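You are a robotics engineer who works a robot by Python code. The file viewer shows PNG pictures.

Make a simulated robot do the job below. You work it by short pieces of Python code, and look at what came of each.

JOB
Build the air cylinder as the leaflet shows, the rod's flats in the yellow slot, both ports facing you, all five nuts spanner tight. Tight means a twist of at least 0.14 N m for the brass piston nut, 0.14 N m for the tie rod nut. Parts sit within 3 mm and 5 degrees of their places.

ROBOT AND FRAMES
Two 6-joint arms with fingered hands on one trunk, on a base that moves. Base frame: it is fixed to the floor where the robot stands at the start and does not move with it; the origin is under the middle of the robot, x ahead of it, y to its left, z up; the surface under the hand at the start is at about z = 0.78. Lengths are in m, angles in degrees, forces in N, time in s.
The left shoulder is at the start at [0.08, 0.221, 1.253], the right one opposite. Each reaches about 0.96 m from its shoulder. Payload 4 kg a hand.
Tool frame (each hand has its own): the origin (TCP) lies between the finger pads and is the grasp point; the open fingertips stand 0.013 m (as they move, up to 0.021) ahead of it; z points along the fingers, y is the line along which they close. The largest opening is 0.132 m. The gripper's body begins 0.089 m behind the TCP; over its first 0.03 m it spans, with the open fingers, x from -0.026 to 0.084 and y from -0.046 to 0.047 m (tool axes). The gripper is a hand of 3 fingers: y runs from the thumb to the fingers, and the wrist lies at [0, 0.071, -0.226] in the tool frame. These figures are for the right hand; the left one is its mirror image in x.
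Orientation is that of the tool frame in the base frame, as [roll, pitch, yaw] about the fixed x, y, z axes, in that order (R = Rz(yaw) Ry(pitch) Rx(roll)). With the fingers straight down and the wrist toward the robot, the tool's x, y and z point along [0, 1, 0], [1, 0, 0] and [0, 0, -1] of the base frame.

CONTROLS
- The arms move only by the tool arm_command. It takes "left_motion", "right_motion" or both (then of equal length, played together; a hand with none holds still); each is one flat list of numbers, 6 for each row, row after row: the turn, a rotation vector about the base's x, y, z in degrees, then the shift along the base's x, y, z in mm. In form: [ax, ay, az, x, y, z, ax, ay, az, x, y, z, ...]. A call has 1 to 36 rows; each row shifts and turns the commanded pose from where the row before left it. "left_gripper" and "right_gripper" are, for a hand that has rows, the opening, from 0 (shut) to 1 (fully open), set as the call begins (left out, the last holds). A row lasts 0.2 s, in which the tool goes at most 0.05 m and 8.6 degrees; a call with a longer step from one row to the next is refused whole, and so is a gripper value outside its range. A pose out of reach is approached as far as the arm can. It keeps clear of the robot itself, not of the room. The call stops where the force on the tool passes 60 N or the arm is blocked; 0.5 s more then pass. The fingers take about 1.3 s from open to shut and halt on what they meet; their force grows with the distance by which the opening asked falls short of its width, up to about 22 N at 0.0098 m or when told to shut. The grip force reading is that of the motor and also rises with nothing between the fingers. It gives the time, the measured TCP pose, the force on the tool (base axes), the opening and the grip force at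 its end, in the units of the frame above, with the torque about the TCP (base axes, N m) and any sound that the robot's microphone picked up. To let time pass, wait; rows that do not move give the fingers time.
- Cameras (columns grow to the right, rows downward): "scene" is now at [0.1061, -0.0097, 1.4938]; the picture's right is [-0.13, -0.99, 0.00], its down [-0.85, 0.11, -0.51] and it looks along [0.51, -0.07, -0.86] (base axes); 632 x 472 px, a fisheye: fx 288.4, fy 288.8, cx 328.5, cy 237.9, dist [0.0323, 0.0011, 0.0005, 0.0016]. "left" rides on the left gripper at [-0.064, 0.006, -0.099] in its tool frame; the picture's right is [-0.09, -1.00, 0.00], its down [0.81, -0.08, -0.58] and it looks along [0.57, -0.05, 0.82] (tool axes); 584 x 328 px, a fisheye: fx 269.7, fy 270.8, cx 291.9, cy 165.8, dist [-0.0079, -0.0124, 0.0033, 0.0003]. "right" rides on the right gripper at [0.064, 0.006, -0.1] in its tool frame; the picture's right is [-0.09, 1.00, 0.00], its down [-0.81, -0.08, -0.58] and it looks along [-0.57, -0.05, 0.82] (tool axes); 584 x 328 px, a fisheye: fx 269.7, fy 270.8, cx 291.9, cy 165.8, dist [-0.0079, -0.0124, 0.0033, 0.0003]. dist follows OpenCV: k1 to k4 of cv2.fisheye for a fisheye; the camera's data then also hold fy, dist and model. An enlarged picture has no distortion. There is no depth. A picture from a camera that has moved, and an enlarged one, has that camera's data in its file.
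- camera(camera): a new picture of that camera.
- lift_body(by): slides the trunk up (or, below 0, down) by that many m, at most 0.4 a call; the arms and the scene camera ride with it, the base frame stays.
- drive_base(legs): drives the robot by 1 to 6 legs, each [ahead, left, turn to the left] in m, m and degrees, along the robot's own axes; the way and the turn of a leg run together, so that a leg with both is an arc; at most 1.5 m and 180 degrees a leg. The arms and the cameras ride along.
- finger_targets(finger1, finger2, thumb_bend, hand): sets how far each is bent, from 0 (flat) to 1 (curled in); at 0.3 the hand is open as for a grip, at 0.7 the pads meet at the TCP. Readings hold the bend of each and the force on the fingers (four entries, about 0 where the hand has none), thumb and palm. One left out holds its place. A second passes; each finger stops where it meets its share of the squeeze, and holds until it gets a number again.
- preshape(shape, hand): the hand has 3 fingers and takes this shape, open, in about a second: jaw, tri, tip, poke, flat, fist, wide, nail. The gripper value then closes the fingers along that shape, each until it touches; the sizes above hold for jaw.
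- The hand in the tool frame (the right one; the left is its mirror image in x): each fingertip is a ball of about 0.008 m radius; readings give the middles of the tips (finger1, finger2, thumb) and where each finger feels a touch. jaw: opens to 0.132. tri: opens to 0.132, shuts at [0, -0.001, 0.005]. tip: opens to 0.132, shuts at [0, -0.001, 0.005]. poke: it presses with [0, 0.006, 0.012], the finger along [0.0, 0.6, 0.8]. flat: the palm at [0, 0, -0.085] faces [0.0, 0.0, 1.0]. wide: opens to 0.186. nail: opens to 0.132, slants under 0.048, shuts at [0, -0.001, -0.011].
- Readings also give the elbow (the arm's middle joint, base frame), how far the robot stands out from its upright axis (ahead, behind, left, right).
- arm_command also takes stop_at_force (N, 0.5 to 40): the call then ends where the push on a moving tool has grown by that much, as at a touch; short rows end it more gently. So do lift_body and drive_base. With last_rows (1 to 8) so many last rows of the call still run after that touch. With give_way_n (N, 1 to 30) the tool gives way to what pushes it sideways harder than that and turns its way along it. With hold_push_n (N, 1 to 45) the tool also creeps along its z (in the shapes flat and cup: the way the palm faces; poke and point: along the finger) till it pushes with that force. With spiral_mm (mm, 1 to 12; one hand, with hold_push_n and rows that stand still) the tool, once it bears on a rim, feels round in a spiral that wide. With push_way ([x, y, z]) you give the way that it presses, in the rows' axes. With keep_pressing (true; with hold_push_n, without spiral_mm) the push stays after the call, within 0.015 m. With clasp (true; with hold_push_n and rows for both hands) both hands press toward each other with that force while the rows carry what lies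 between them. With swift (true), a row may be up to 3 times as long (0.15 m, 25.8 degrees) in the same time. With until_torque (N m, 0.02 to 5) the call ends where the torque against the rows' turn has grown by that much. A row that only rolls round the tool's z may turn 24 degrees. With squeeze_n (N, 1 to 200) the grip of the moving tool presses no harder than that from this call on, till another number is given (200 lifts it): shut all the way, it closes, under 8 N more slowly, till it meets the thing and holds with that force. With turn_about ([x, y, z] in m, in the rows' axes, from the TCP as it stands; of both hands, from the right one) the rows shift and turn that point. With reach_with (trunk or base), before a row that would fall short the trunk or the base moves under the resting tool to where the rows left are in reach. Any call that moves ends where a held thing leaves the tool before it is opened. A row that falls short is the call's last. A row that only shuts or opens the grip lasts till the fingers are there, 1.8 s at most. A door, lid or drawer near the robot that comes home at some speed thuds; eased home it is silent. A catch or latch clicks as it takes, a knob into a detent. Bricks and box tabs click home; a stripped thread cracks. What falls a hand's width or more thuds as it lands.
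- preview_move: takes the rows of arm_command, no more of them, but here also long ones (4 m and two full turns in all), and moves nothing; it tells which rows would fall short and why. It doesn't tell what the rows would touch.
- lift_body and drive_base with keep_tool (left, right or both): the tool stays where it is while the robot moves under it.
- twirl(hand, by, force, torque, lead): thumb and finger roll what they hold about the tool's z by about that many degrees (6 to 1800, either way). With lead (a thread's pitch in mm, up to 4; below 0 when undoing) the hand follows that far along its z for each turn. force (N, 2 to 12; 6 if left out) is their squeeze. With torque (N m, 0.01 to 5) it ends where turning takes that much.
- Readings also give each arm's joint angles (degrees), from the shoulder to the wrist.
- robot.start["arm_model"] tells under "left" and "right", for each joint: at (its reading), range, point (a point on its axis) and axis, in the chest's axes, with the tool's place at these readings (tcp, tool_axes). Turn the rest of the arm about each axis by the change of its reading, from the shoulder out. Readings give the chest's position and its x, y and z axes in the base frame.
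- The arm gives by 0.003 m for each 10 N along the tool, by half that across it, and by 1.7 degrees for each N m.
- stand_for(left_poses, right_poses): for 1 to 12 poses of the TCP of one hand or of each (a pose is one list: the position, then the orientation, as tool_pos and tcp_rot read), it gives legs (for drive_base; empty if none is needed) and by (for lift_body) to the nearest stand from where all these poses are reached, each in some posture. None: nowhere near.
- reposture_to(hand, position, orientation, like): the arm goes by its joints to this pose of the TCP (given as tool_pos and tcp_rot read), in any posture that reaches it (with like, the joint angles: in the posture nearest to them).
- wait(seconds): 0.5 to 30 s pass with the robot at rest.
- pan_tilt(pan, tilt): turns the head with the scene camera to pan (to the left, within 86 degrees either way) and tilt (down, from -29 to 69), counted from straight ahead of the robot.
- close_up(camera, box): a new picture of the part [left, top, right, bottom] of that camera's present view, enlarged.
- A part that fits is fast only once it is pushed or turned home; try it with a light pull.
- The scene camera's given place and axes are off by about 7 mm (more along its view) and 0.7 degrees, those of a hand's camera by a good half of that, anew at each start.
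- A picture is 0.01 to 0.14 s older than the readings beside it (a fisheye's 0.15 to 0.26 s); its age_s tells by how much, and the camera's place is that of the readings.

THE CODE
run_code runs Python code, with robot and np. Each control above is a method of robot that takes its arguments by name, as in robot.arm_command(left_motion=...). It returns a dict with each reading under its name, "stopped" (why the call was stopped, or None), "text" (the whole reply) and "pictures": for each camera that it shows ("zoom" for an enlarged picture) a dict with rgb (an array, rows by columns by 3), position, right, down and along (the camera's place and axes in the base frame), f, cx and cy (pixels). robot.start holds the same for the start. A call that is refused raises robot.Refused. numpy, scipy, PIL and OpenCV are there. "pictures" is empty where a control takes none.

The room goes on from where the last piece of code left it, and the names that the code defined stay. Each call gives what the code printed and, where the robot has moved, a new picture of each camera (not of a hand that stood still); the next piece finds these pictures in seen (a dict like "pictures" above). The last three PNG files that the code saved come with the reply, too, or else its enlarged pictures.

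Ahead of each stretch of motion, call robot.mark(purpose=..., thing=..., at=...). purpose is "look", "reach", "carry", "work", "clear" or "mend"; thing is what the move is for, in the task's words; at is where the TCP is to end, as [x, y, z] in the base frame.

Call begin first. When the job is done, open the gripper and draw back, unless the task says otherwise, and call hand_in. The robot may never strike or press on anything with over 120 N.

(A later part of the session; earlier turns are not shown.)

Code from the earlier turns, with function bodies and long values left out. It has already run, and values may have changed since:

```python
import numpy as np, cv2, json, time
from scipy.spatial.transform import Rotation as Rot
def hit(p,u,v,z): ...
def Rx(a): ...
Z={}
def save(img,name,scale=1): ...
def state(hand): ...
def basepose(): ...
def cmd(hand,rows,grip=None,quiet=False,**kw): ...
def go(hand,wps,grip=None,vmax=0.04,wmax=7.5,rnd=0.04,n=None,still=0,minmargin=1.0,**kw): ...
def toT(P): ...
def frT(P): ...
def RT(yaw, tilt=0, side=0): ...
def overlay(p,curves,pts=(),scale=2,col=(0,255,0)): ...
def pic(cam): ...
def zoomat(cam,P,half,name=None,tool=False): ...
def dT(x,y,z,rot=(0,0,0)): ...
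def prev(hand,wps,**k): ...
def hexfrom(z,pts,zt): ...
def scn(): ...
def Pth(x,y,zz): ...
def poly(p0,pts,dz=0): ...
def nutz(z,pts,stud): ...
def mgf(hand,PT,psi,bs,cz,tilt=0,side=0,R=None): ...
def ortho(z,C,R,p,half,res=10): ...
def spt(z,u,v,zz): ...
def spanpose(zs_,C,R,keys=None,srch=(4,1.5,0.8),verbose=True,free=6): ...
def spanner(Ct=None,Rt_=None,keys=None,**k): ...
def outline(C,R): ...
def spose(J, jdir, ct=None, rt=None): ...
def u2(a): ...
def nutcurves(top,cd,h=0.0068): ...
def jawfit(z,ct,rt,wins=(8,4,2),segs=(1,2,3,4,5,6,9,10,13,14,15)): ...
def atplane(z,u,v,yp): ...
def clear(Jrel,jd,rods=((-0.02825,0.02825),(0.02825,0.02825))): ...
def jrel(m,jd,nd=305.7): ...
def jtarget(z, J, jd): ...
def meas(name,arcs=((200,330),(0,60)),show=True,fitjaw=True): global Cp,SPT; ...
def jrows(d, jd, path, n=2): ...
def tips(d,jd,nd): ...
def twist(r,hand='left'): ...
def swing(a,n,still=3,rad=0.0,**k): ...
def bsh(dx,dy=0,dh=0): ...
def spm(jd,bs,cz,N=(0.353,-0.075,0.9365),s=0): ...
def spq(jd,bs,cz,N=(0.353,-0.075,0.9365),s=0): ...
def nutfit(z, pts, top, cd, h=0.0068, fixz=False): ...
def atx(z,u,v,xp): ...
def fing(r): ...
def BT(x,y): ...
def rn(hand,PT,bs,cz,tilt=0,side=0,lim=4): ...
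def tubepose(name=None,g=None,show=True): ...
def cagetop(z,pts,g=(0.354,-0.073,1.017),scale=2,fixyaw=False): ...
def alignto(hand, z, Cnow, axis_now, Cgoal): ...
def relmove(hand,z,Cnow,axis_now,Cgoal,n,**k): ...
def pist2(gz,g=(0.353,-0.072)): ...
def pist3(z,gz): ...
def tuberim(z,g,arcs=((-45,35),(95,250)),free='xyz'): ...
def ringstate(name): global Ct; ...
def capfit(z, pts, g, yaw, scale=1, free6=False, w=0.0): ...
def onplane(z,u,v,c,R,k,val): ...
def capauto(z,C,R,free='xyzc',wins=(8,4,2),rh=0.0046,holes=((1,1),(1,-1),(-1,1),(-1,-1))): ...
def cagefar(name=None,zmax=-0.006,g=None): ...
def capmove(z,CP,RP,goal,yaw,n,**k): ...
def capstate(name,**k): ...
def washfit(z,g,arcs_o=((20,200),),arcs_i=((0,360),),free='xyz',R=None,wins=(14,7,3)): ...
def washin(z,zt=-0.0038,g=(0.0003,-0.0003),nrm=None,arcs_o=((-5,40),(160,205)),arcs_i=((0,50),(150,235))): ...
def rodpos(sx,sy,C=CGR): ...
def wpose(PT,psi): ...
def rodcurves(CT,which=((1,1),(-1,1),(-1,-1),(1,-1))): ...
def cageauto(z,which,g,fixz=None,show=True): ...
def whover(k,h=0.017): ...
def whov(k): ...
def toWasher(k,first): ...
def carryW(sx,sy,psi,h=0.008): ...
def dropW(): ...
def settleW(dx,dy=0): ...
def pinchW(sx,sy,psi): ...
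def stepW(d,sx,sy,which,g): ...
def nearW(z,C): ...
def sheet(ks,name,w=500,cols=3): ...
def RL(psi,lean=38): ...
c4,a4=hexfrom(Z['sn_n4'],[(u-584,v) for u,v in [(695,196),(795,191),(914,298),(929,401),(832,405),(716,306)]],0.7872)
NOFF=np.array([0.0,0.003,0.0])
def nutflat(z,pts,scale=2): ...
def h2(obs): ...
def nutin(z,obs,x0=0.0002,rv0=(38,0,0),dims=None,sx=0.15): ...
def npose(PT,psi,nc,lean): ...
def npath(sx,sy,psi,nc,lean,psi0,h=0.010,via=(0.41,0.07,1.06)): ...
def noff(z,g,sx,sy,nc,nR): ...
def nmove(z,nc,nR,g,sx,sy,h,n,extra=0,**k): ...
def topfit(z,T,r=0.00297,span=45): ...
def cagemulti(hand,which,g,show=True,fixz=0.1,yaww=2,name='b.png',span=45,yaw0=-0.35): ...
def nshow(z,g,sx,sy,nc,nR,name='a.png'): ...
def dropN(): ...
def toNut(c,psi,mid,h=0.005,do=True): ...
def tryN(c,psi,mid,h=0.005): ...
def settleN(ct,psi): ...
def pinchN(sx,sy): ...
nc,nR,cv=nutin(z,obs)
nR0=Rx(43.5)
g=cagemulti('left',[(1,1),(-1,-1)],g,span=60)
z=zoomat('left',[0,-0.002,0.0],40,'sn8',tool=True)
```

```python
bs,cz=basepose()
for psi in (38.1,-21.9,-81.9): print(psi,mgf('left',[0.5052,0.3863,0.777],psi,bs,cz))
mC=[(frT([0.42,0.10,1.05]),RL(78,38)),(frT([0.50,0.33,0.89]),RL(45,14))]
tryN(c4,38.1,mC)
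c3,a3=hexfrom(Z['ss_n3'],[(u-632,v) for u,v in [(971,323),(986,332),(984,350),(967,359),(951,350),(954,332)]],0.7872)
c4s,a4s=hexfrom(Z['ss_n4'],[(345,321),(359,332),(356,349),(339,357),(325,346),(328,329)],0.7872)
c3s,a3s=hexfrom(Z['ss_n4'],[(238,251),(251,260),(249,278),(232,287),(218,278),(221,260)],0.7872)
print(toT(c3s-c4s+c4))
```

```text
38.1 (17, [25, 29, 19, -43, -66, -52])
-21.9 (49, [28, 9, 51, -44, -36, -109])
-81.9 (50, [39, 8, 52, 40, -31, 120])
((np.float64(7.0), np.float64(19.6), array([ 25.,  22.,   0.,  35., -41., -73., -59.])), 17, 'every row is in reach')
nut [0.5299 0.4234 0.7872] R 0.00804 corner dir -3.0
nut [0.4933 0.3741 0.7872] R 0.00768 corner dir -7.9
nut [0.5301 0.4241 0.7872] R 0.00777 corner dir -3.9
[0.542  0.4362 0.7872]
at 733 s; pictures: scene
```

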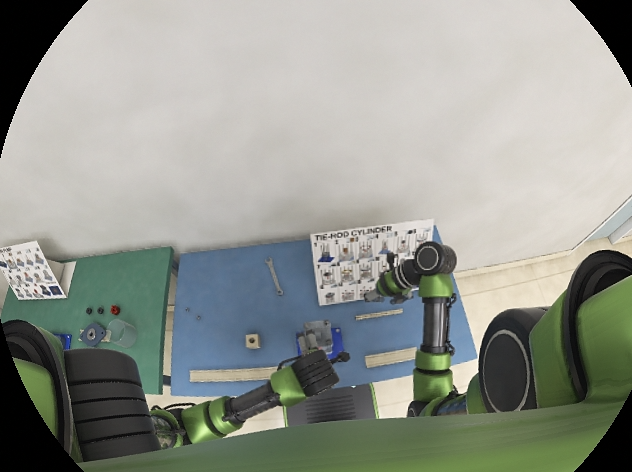

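```python
mC=[(frT([0.42,0.10,1.05]),RL(55,38)),(frT([0.49,0.33,0.90]),RL(0,16))]
P0,R0=state('left'); R1=RT(-21.9); Pg=c4-R1@(NOFF+[0,0,0.006])
o=prev('left',[(P0+[0,0,0.03],None)]+mC+[(Pg+[0,0,0.045],RL(-21.9,3)),(Pg,R1)],vmax=0.04,rnd=0.03); print(o)
if o[2].startswith('every'):
    z=toNut(c4,-21.9,mC,h=0.006)
    zz=zoomat('left',frT([0.542,0.4362,0.787]),16,'sn_n3'); save(zz['rgb'],'b.png',2)
```

```text
((np.float64(8.5), np.float64(20.9), array([  28.,    8.,    0.,   56.,  -41.,  -39., -113.])), 20, 'every row is in reach')
((np.float64(8.5), np.float64(20.9), array([  28.,    8.,    0.,   56.,  -41.,  -39., -113.])), 20, 'every row is in reach')
t 737.8 stopped: None | left pos [0.5529, 0.3203, 0.7932] rot [179.6, -0.1, -29.9] F [0.8, -0.4, 0.0] M [0.02, 0.01, 0.02] open 0.0195 grip 0.1 ff [0.0, 0.0, 0.0, 0.0, 0.0, 0.1] q [28.5, 7.1, 0.0, 57.6, -39.6, -38.9, -115.3]
   > left joints allow a turn about the tool's z of: [20.0, -80.0]
   > stops so far: 1
at 738 s; pictures: scene, left, a.png, b.png
```

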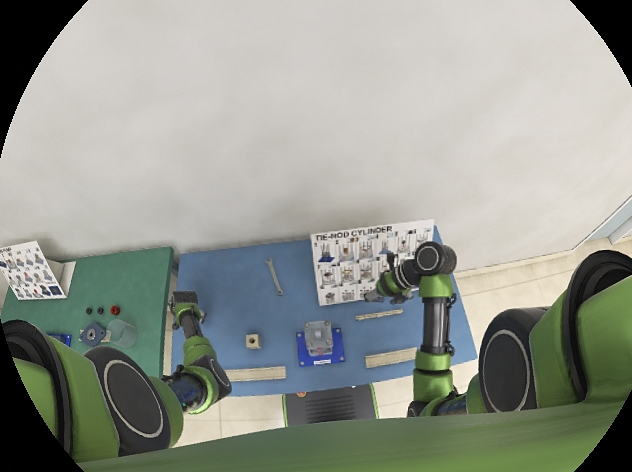

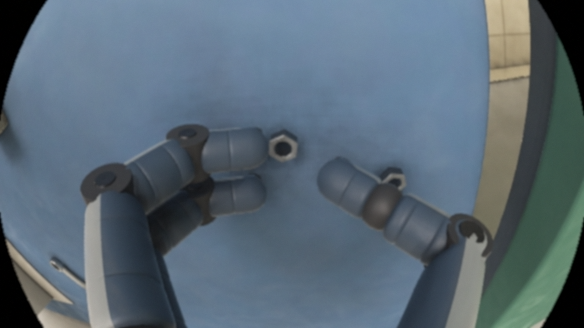

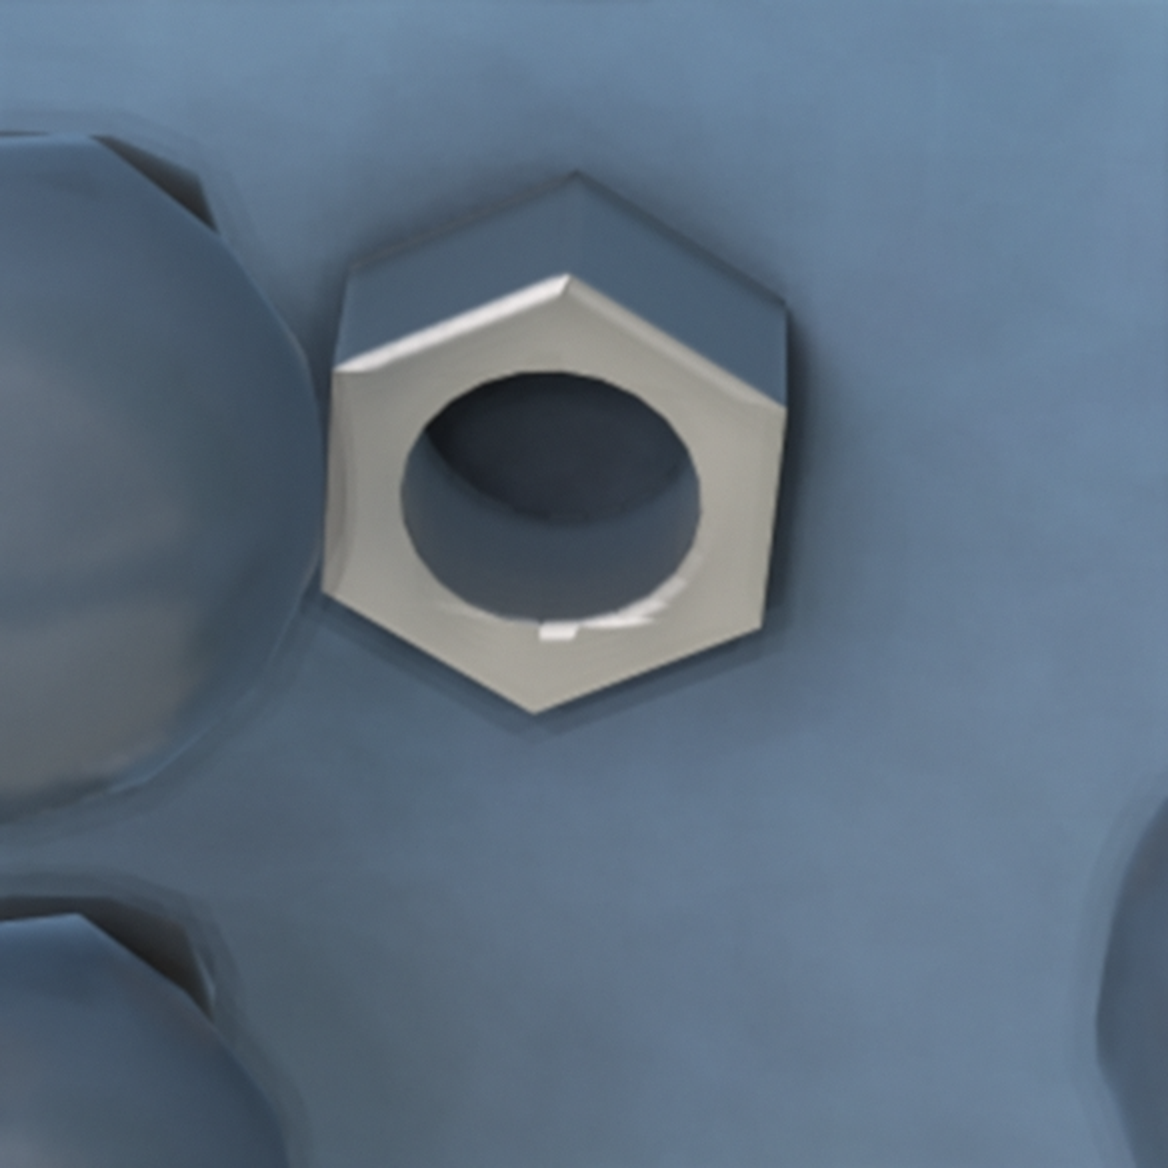

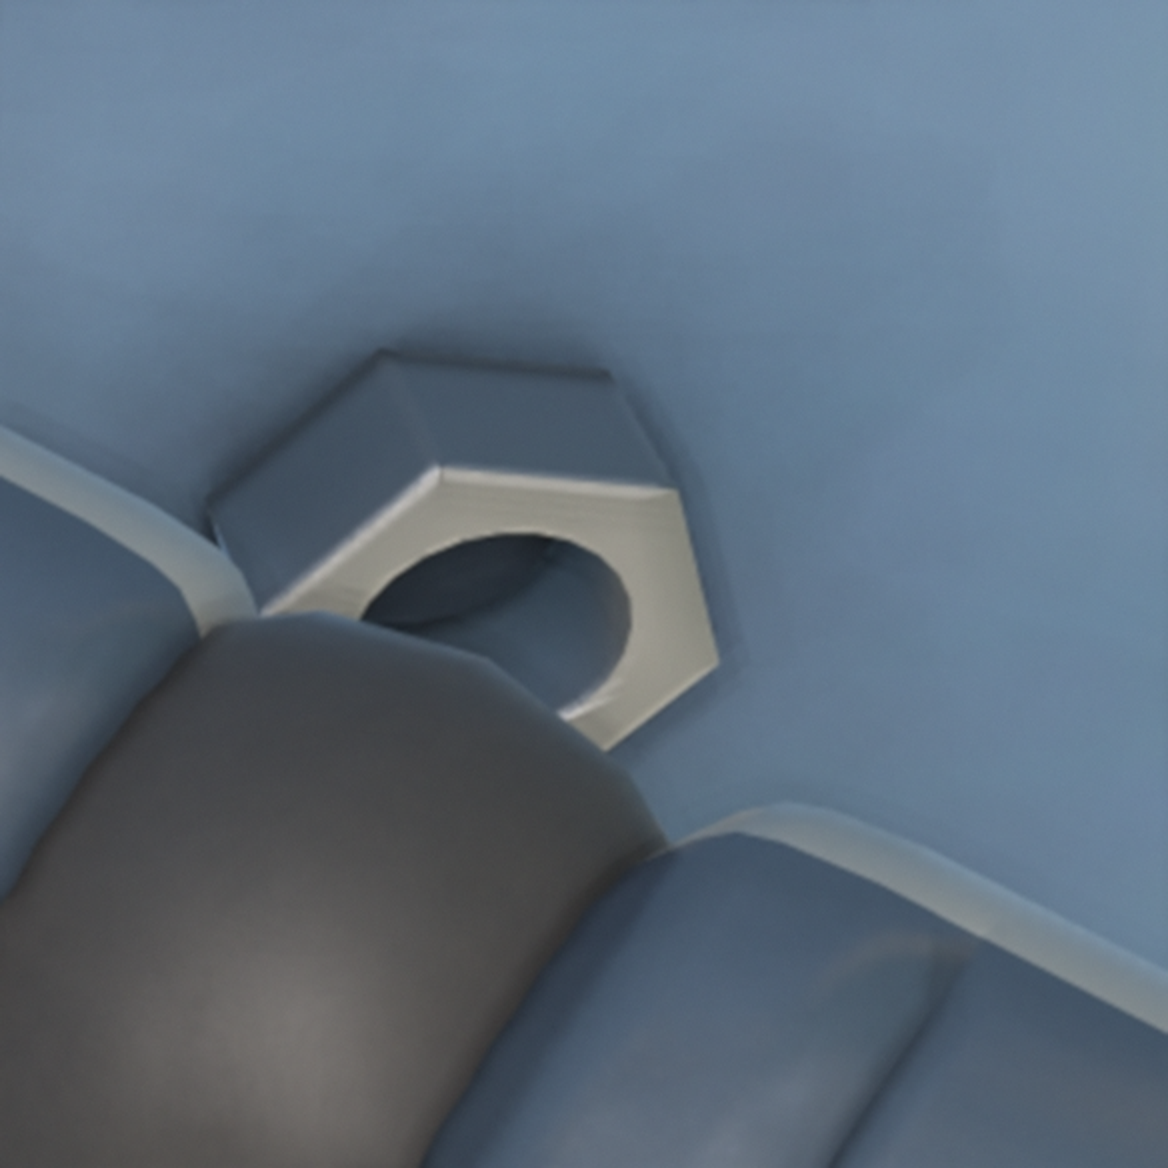

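```python
c,a,ct=nutflat(z,[(568,273),(786,408),(761,628),(534,714),(322,592),(334,369)])
Q=[hit(zz,u/2,v/2,c[2]) for u,v in [(439,466),(678,489),(719,663)]]
c3=Q[0]+Q[2]-Q[1]; d=[toT(q-c3) for q in Q]; print(toT(c3),[round(np.degrees(np.arctan2(x[1],x[0])),1) for x in d],[np.hypot(*x[:2]).round(4) for x in d])
z=settleN(ct,-21.9)
```

```text
nut [0.507  0.383  0.7858] R 0.00753 corner dir -22.3
in tool [ 0.98  4.12 10.07]
[0.545  0.4337 0.7858] [np.float64(-173.2), np.float64(126.5), np.float64(66.5)] [np.float64(0.0076), np.float64(0.0076), np.float64(0.0076)]
t 740.2 stopped: None | left pos [0.5542, 0.3189, 0.7783] rot [179.9, 0.0, -29.8] F [-1.8, 0.3, 6.3] M [0.12, -0.07, 0.03] open 0.0198 grip 0.1 ff [0.0, 0.0, 0.0, 0.0, 5.8, 0.0] q [28.2, 9.0, 0.0, 51.9, -43.5, -36.1, -110.3]
   > left_mean force: [-1.41, 0.57, 6.89]
   > left_touch: [-, -, [-0.001, -0.0165, -0.0019]]
   > right_mean force: [0.05, 0.21, -0.28]
   > left joints allow a turn about the tool's z of: [20.0, -60.0]
   > stops so far: 1
at 740 s; pictures: scene, left, a.png
```

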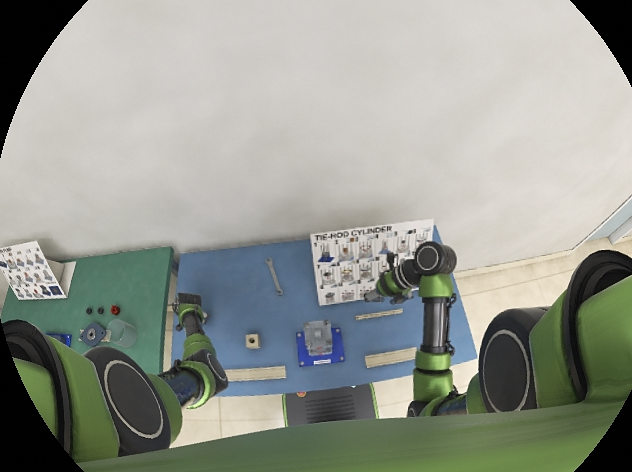

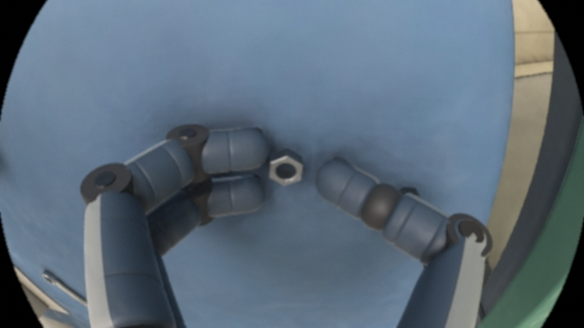

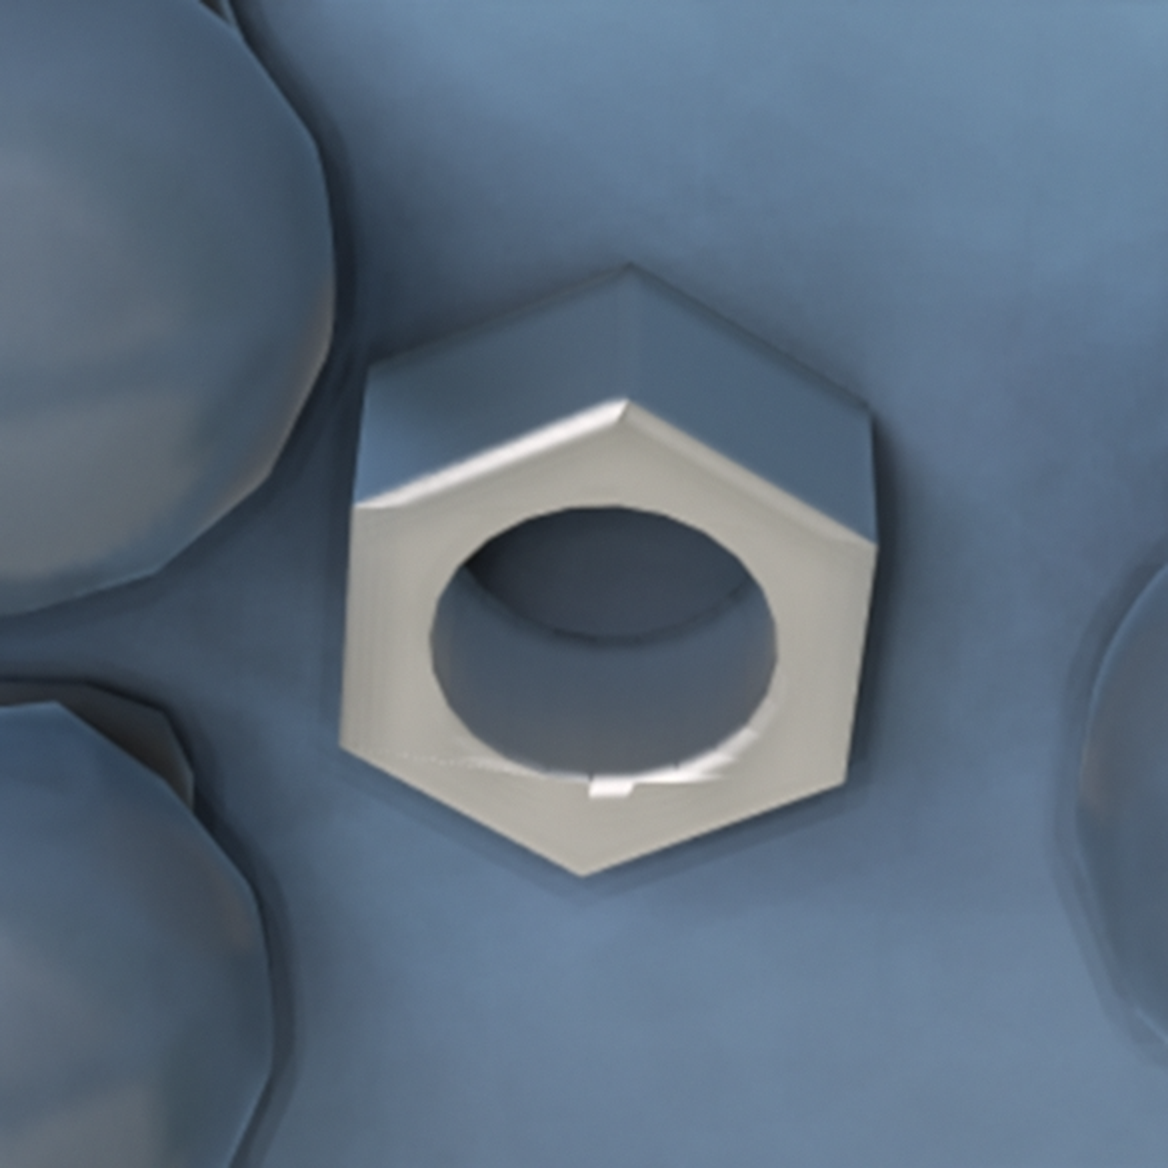

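```python
z=pinchN(1,1)
```

```text
t 742.6 stopped: None | left pos [0.5539, 0.3186, 0.7782] rot [179.7, -0.2, -29.8] F [0.0, 1.2, 2.2] M [-0.01, 0.02, 0.02] open 0.0016 grip 5.3 ff [3.2, 3.6, 0.1, 0.0, 5.2, 0.0] q [28.3, 8.8, 0.0, 52.2, -42.9, -36.2, -110.9]
   > left_mean force: [0.3, 0.35, 2.88]
   > left_touch: [[-0.007, 0.0039, -0.0049], [0.0073, 0.0034, -0.0049], [-0.0005, -0.0039, -0.0087]]
   > right_mean force: [-0.13, 0.05, 0.21]
   > left joints allow a turn about the tool's z of: [20.0, -60.0]
   > stops so far: 1
t 743.9 stopped: None | left pos [0.5508, 0.3179, 0.7942] rot [179.6, -0.1, -29.8] F [0.6, 0.2, -0.2] M [-0.05, -0.01, 0.01] open 0.0001 grip 5.4 ff [2.9, 2.7, 0.0, 0.0, 3.9, 0.1] q [28.3, 6.6, 0.0, 58.4, -39.5, -39.2, -115.2]
   > left_touch: [[-0.0074, 0.0019, -0.0034], [0.0071, 0.002, -0.0035], [-0.0007, -0.0046, -0.0027]]
   > left joints allow a turn about the tool's z of: [20.0, -80.0]
   > stops so far: 1
[[-0.0124, 0.0074, -0.0113], [0.0117, 0.0079, -0.0116], [-0.0001, -0.0081, -0.0123]]
at 744 s; pictures: scene, left, a.png
```

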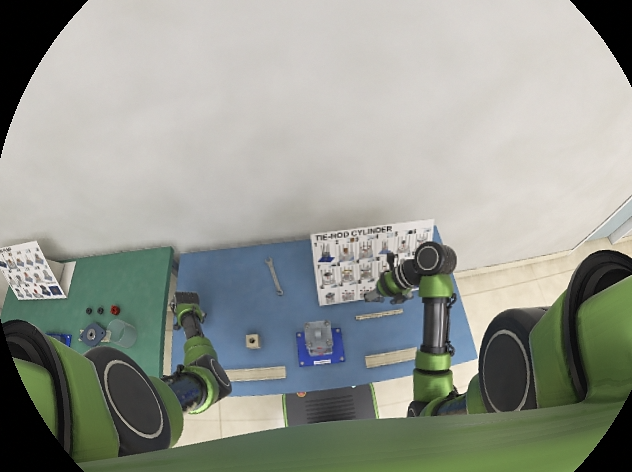

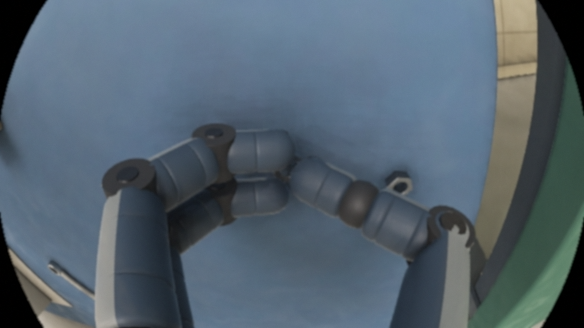

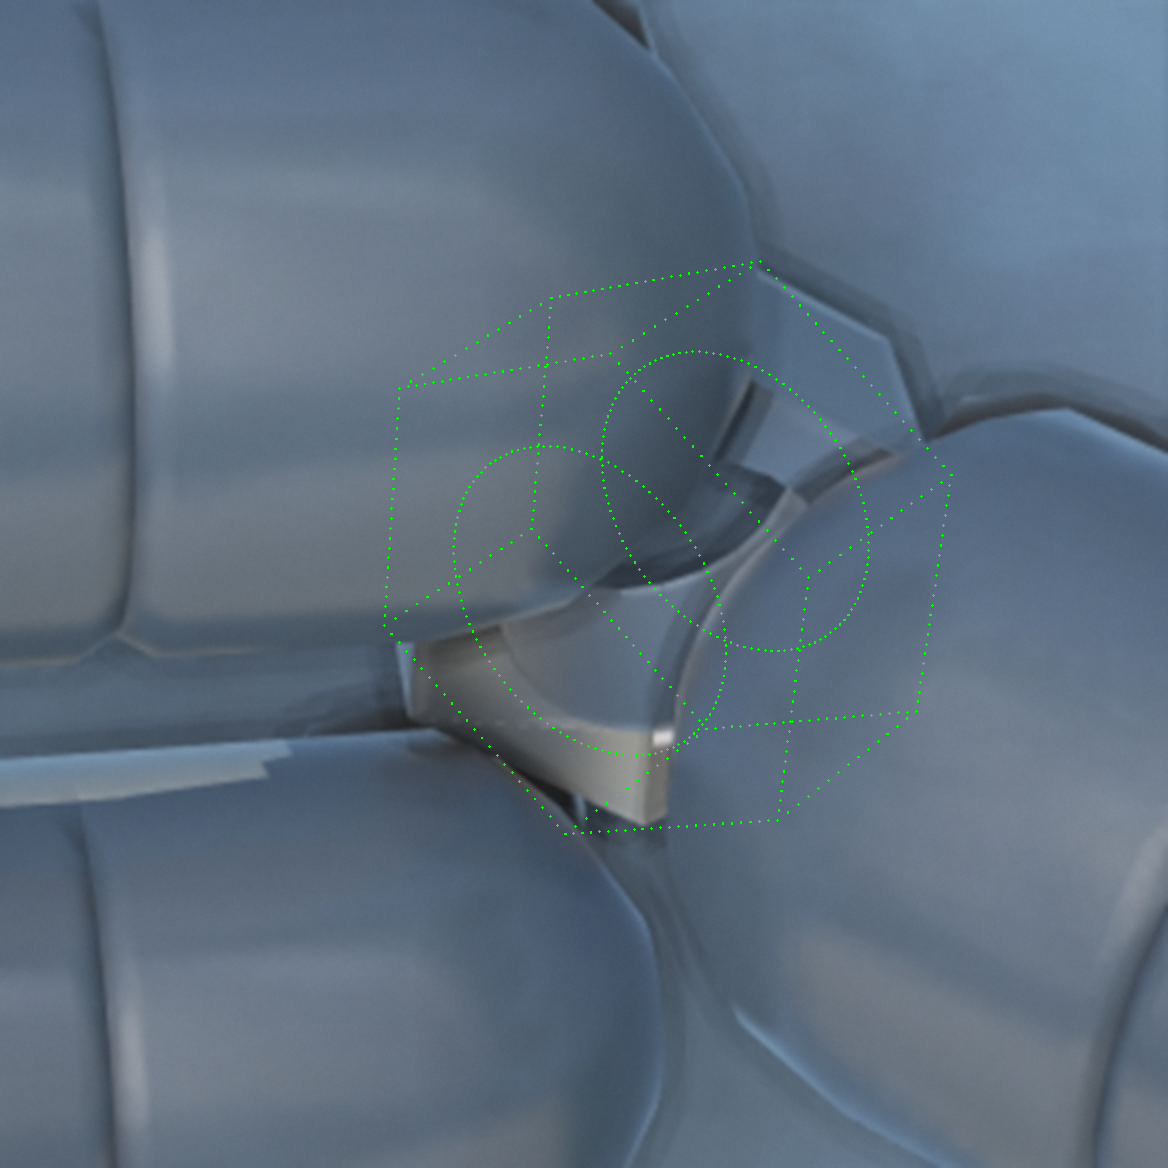

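```python
obs=h2(dict(ht=[(500,630),(530,690),(590,725),(650,733),(720,461),(780,487)],hb=[(610,590),(680,580),(740,550),(780,497)],
 t0=[(420,718),(640,822)],t1=[(414,650),(411,705)],t3=[(760,386),(890,450)],b3=[(765,270),(880,335)],v4=[(890,348),(920,430)]))
nc,nR,cv=nutin(z,obs,rv0=(-15,0,0),x0=0.0)
save(overlay(z,cv),'a.png')
```

```text
centre [-0.22  1.35 -3.47] rot [-7.9  0.7 -0.2] rms 1.17
at 744 s; pictures: a.png
```

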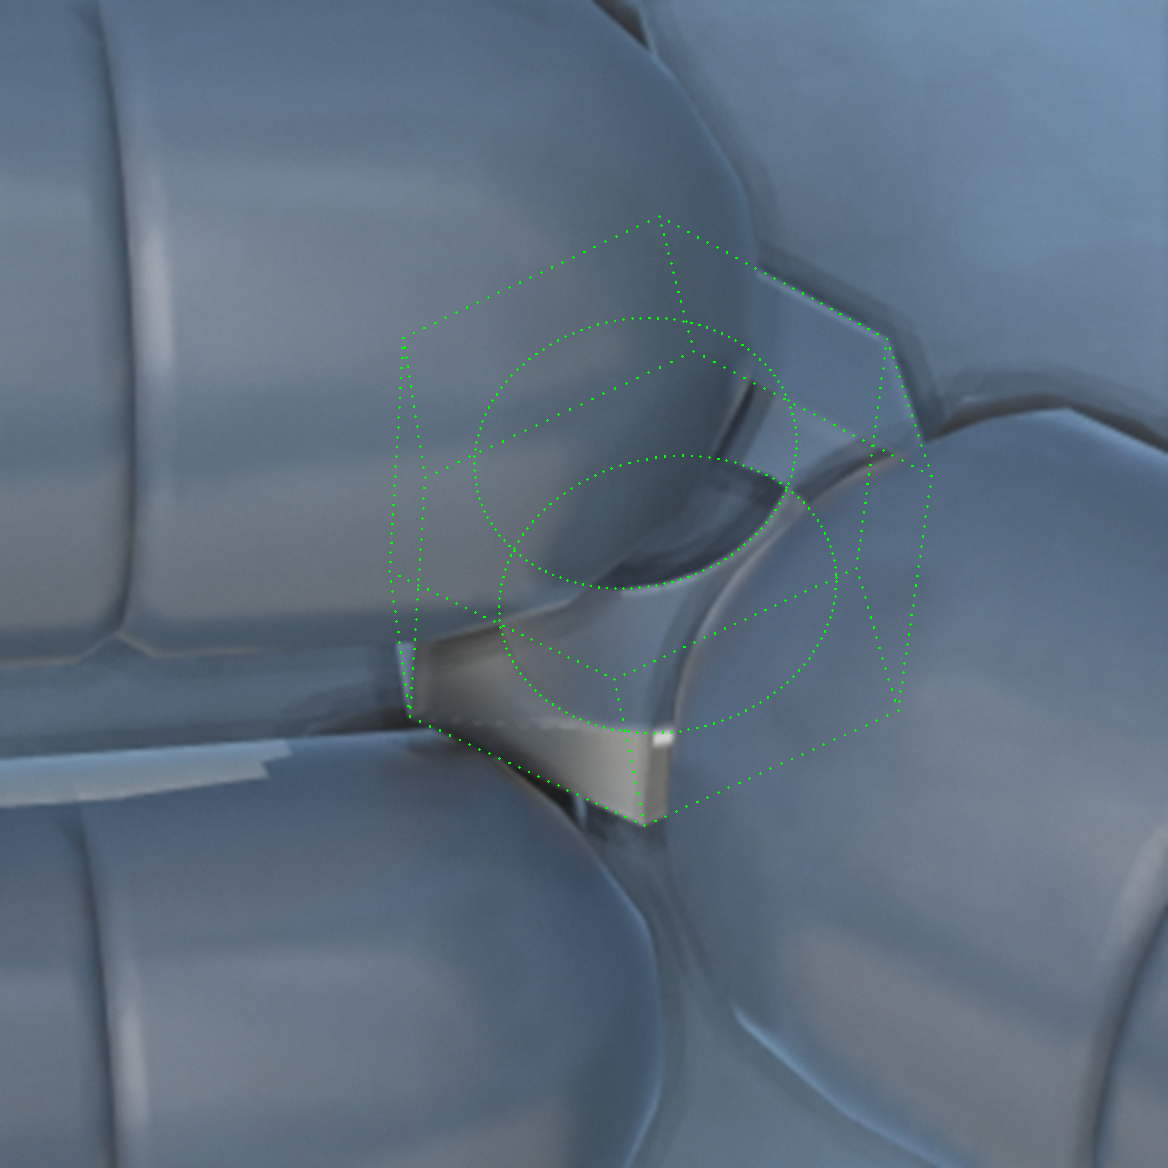

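```python
for psi in range(-110,-30,10):
    print(psi,[mgf('left',rodpos(1,-1)+[0,0,h],psi,bs,cz,R=RL(psi,-7)) for h in (0.0,0.04)])
for psi in range(-130,-90,10):
    print('FL',psi,[mgf('left',rodpos(1,1)+[0,0,h],psi,bs,cz,R=RL(psi,-7)) for h in (0.0,0.04)])
```

```text
-110 [(26, [-56, -19, 121, -29, -64, -140]), (20, [-56, -18, 127, -27, -70, -144])]
-100 [(28, [-59, -17, 119, -36, -71, -129]), (22, [-59, -16, 125, -34, -76, -133])]
-90 [(29, [-61, -15, 118, -41, -78, -120]), (24, [-61, -14, 123, -40, -83, -124])]
-80 [(29, [-62, -13, 116, -44, -86, -112]), (24, [-62, -12, 121, -44, -91, -116])]
-70 [(21, [-63, -10, 113, -47, -94, -105]), (17, [-63, -9, 119, -47, -98, -110])]
-60 [(14, [-63, -8, 111, -48, -101, -98]), (10, [-63, -7, 117, -49, -105, -103])]
-50 [(7, [-63, -5, 108, -49, -108, -91]), (3, [-63, -4, 114, -51, -112, -97])]
-40 [(0, [-62, -3, 106, -48, -115, -85]), (-4, [-62, -2, 111, -51, -119, -91])]
FL -130 [(-5, [-38, -28, 126, 2, -52, 177]), (-6, [-38, -27, 133, 2, -59, 178])]
FL -120 [(8, [-43, -27, 126, -11, -53, -164]), (6, [-43, -27, 132, -11, -60, -166])]
FL -110 [(21, [-47, -26, 126, -23, -58, -148]), (15, [-47, -26, 132, -22, -64, -151])]
FL -100 [(22, [-51, -25, 125, -32, -65, -135]), (16, [-51, -24, 131, -30, -71, -138])]
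at 744 s; pictures: none, as the robot has not moved
```

```python
CGL=(0.3522,-0.0736,1.0175)
Pg,Rg=npose(rodpos(1,-1,CGL)+[0,0,0.007],-62,nc,-7.9)
P0,R0=state('left')
robot.mark(purpose='carry',thing='tie rod nut',at=[float(x) for x in Pg])
wps=[(P0+[0,0,0.04],None),(frT([0.49,0.30,0.92]),RL(-28,-2)),(frT([0.43,0.06,1.055]),RL(-50,-6)),(Pg+[0,0,0.035],Rg),(Pg,Rg)]
o=prev('left',wps,vmax=0.03,rnd=0.025); print(o)
if o[2].startswith('every') and o[0][0]>2 and o[0][1]<25:
    r=go('left',wps,vmax=0.03,rnd=0.025)
    p=pic('left'); save(overlay(p,rodcurves(CGL)),'b.png')
    z=zoomat('left',[0,0.0,0.003],40,'sn6',tool=True); nshow(z,CGL,1,-1,nc,nR)
```

```text
((np.float64(11.6), np.float64(8.8), array([ -63.,   -8.,    0.,  112.,  -49., -100., -100.])), 23, 'every row is in reach')
t 748.9 stopped: None | left pos [0.3665, -0.1511, 1.0254] rot [-171.9, 0.1, -69.3] F [0.3, 0.5, -1.0] M [-0.02, -0.02, 0.0] open 0.0 grip 5.1 ff [2.4, 2.9, 0.0, 0.0, 3.6, 0.1] q [-64.0, -7.8, 0.0, 112.0, -49.3, -100.9, -99.4]
   > left_touch: [[-0.0072, 0.0019, -0.0027], [0.0073, 0.0016, -0.0042], [-0.0008, -0.0051, -0.0033]]
   > left joints allow a turn about the tool's z of: [70.0, -20.0]
   > stops so far: 1
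at 749 s; pictures: scene, left, b.png, a.png
```

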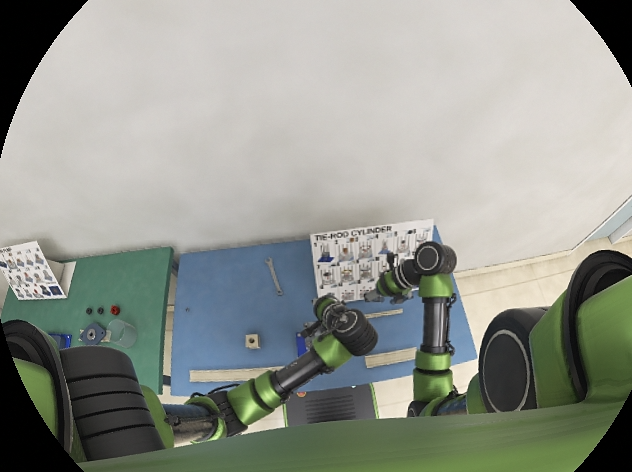

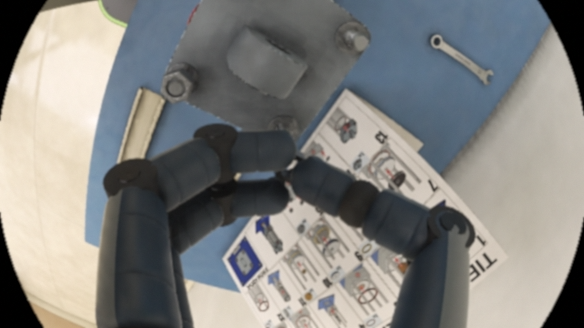

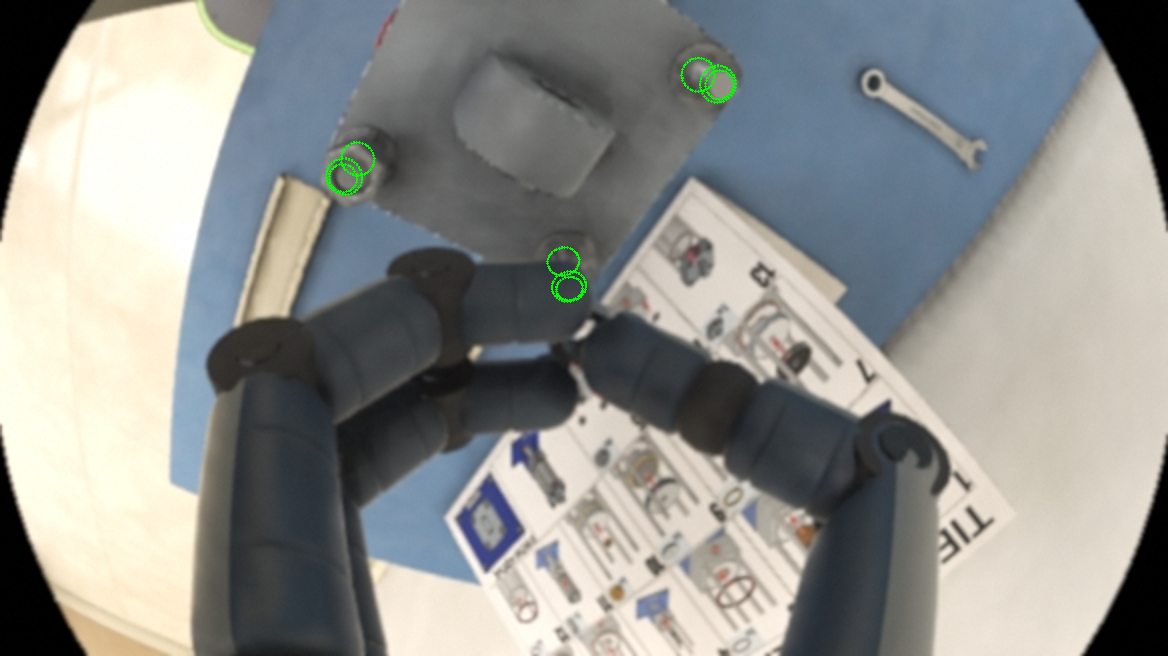

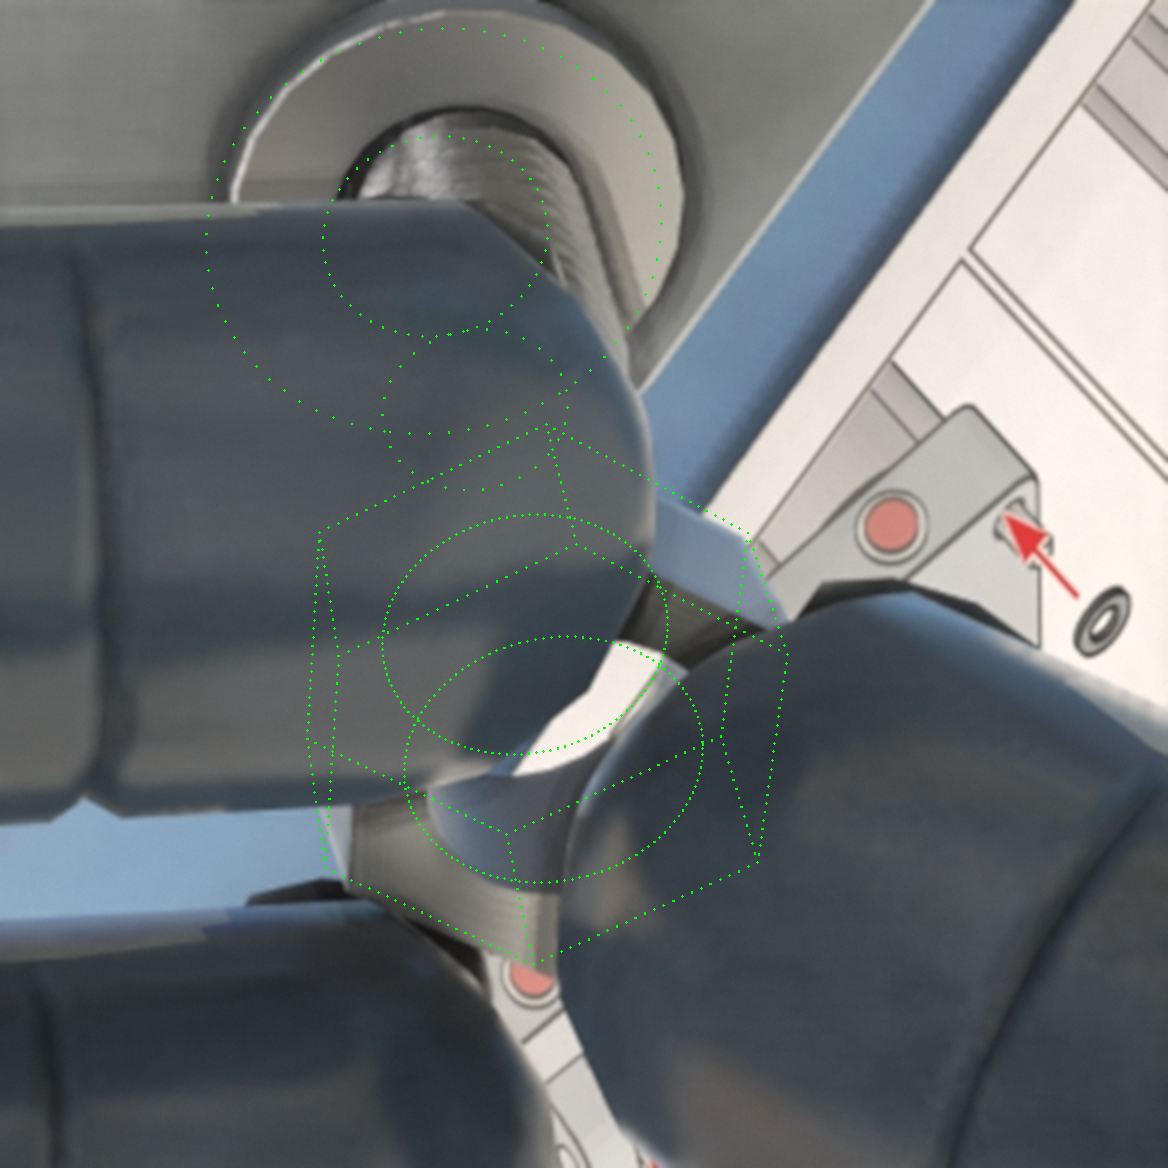

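```python
obs=h2(dict(ht=[(428,795),(440,835),(480,874),(520,889),(555,893),(618,640),(660,653),(686,672)],hb=[(515,775),(560,765),(605,742),(640,700),(662,660)],
 t0=[(352,892),(480,945),(552,976)],t1=[(352,810),(349,880)],t3=[(655,577),(750,622)],b3=[(658,493),(745,537)],v4=[(752,545),(785,615)],v1=[(322,815),(343,880)]))
nc,nR,cv=nutin(z,obs,rv0=(-12,0,0),x0=0.0)
g=cagemulti('left',[(1,1),(-1,-1)],(0.353,-0.0728,1.0172),span=60)
o=noff(z,g,1,-1,nc,nR); nshow(z,g,1,-1,nc,nR)
```

```text
centre [-0.07  1.03 -3.79] rot [-12.8   3.3  -0.2] rms 1.03
(1, 1) [ 0.3815 -0.0452  1.0172] 2.93 {'rms': 0.31, 'n': 90, 'inl': 87}
(-1, -1) [ 0.3253 -0.1009  1.0172] 2.94 {'rms': 0.28, 'n': 90, 'inl': 89}
cage [ 0.3536 -0.0732  1.0162] yaw -0.18 res 0.33
rod - nut bottom [ -0.3    2.34 -11.33] nut axis [-0.046 -0.088 -0.995]
at 749 s; pictures: b.png, a.png
```

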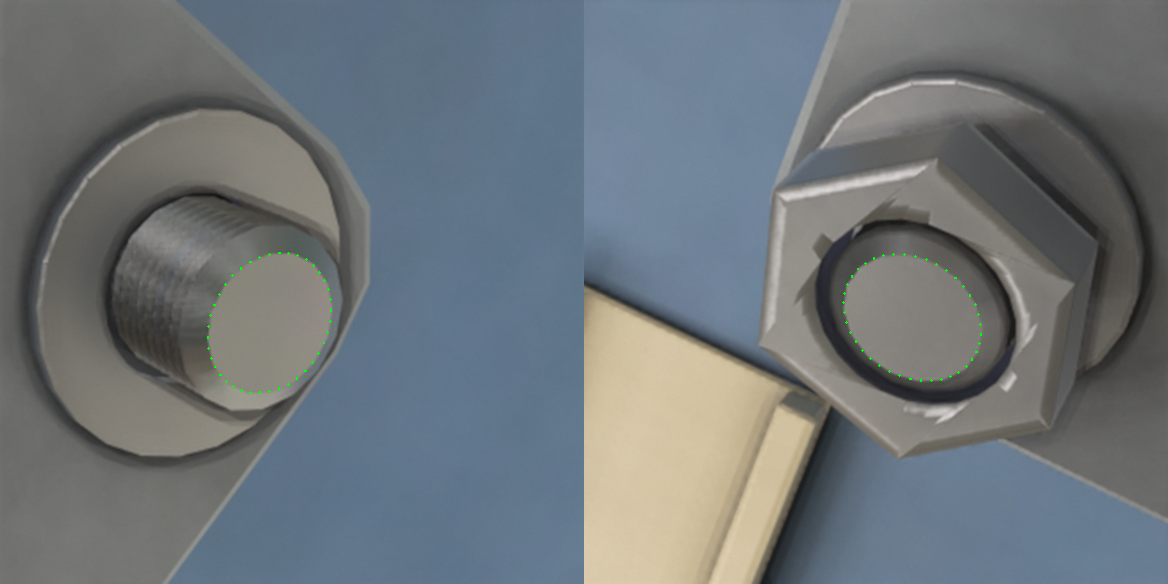

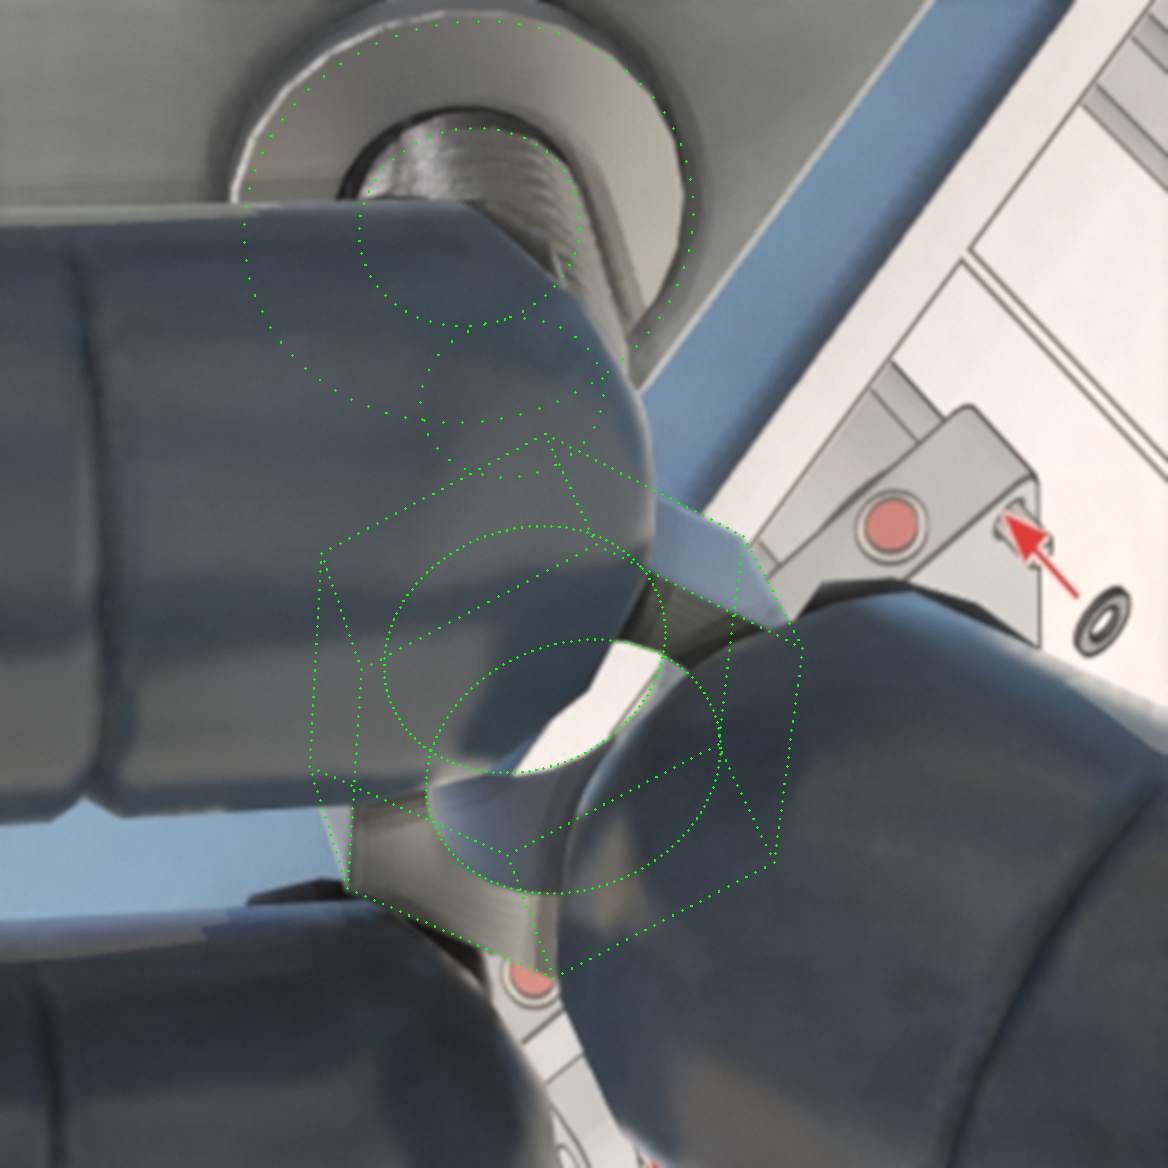

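```python
nR0=Rot.from_rotvec([-12,2,0],degrees=True).as_matrix()
r=nmove(z,nc,nR0,g,1,-1,0.002,6)
g=cagemulti('left',[(1,1),(-1,-1)],g,span=60)
z=zoomat('left',[0,0.0,0.003],40,'sn7',tool=True)
o=noff(z,g,1,-1,nc,nR0); nshow(z,g,1,-1,nc,nR)
```

```text
t 750.4 stopped: None | left pos [0.3669, -0.1502, 1.0165] rot [-168.2, 1.9, -69.3] F [0.8, -0.4, -0.3] M [0.02, 0.0, -0.04] open 0.0 grip 5.4 ff [2.5, 2.8, 0.0, 0.0, 3.6, 0.0] q [-66.1, -7.2, 0.0, 108.8, -53.0, -101.5, -98.2]
   > left_touch: [[-0.0076, 0.0017, -0.0037], [0.0065, 0.0028, -0.0042], [-0.0013, -0.0041, -0.0028]]
   > left joints allow a turn about the tool's z of: [70.0, -20.0]
   > stops so far: 1
(1, 1) [ 0.3824 -0.0472  1.0162] 3.0 {'rms': 0.3, 'n': 90, 'inl': 87}
(-1, -1) [ 0.325  -0.1043  1.0162] 3.0 {'rms': 0.27, 'n': 90, 'inl': 86}
cage [ 0.3534 -0.0755  1.0175] yaw -0.2 res 0.31
rod - nut bottom [ 0.29 -0.91 -0.55] nut axis [-0.003 -0.    -1.   ]
at 750 s; pictures: scene, left, b.png, a.png
```

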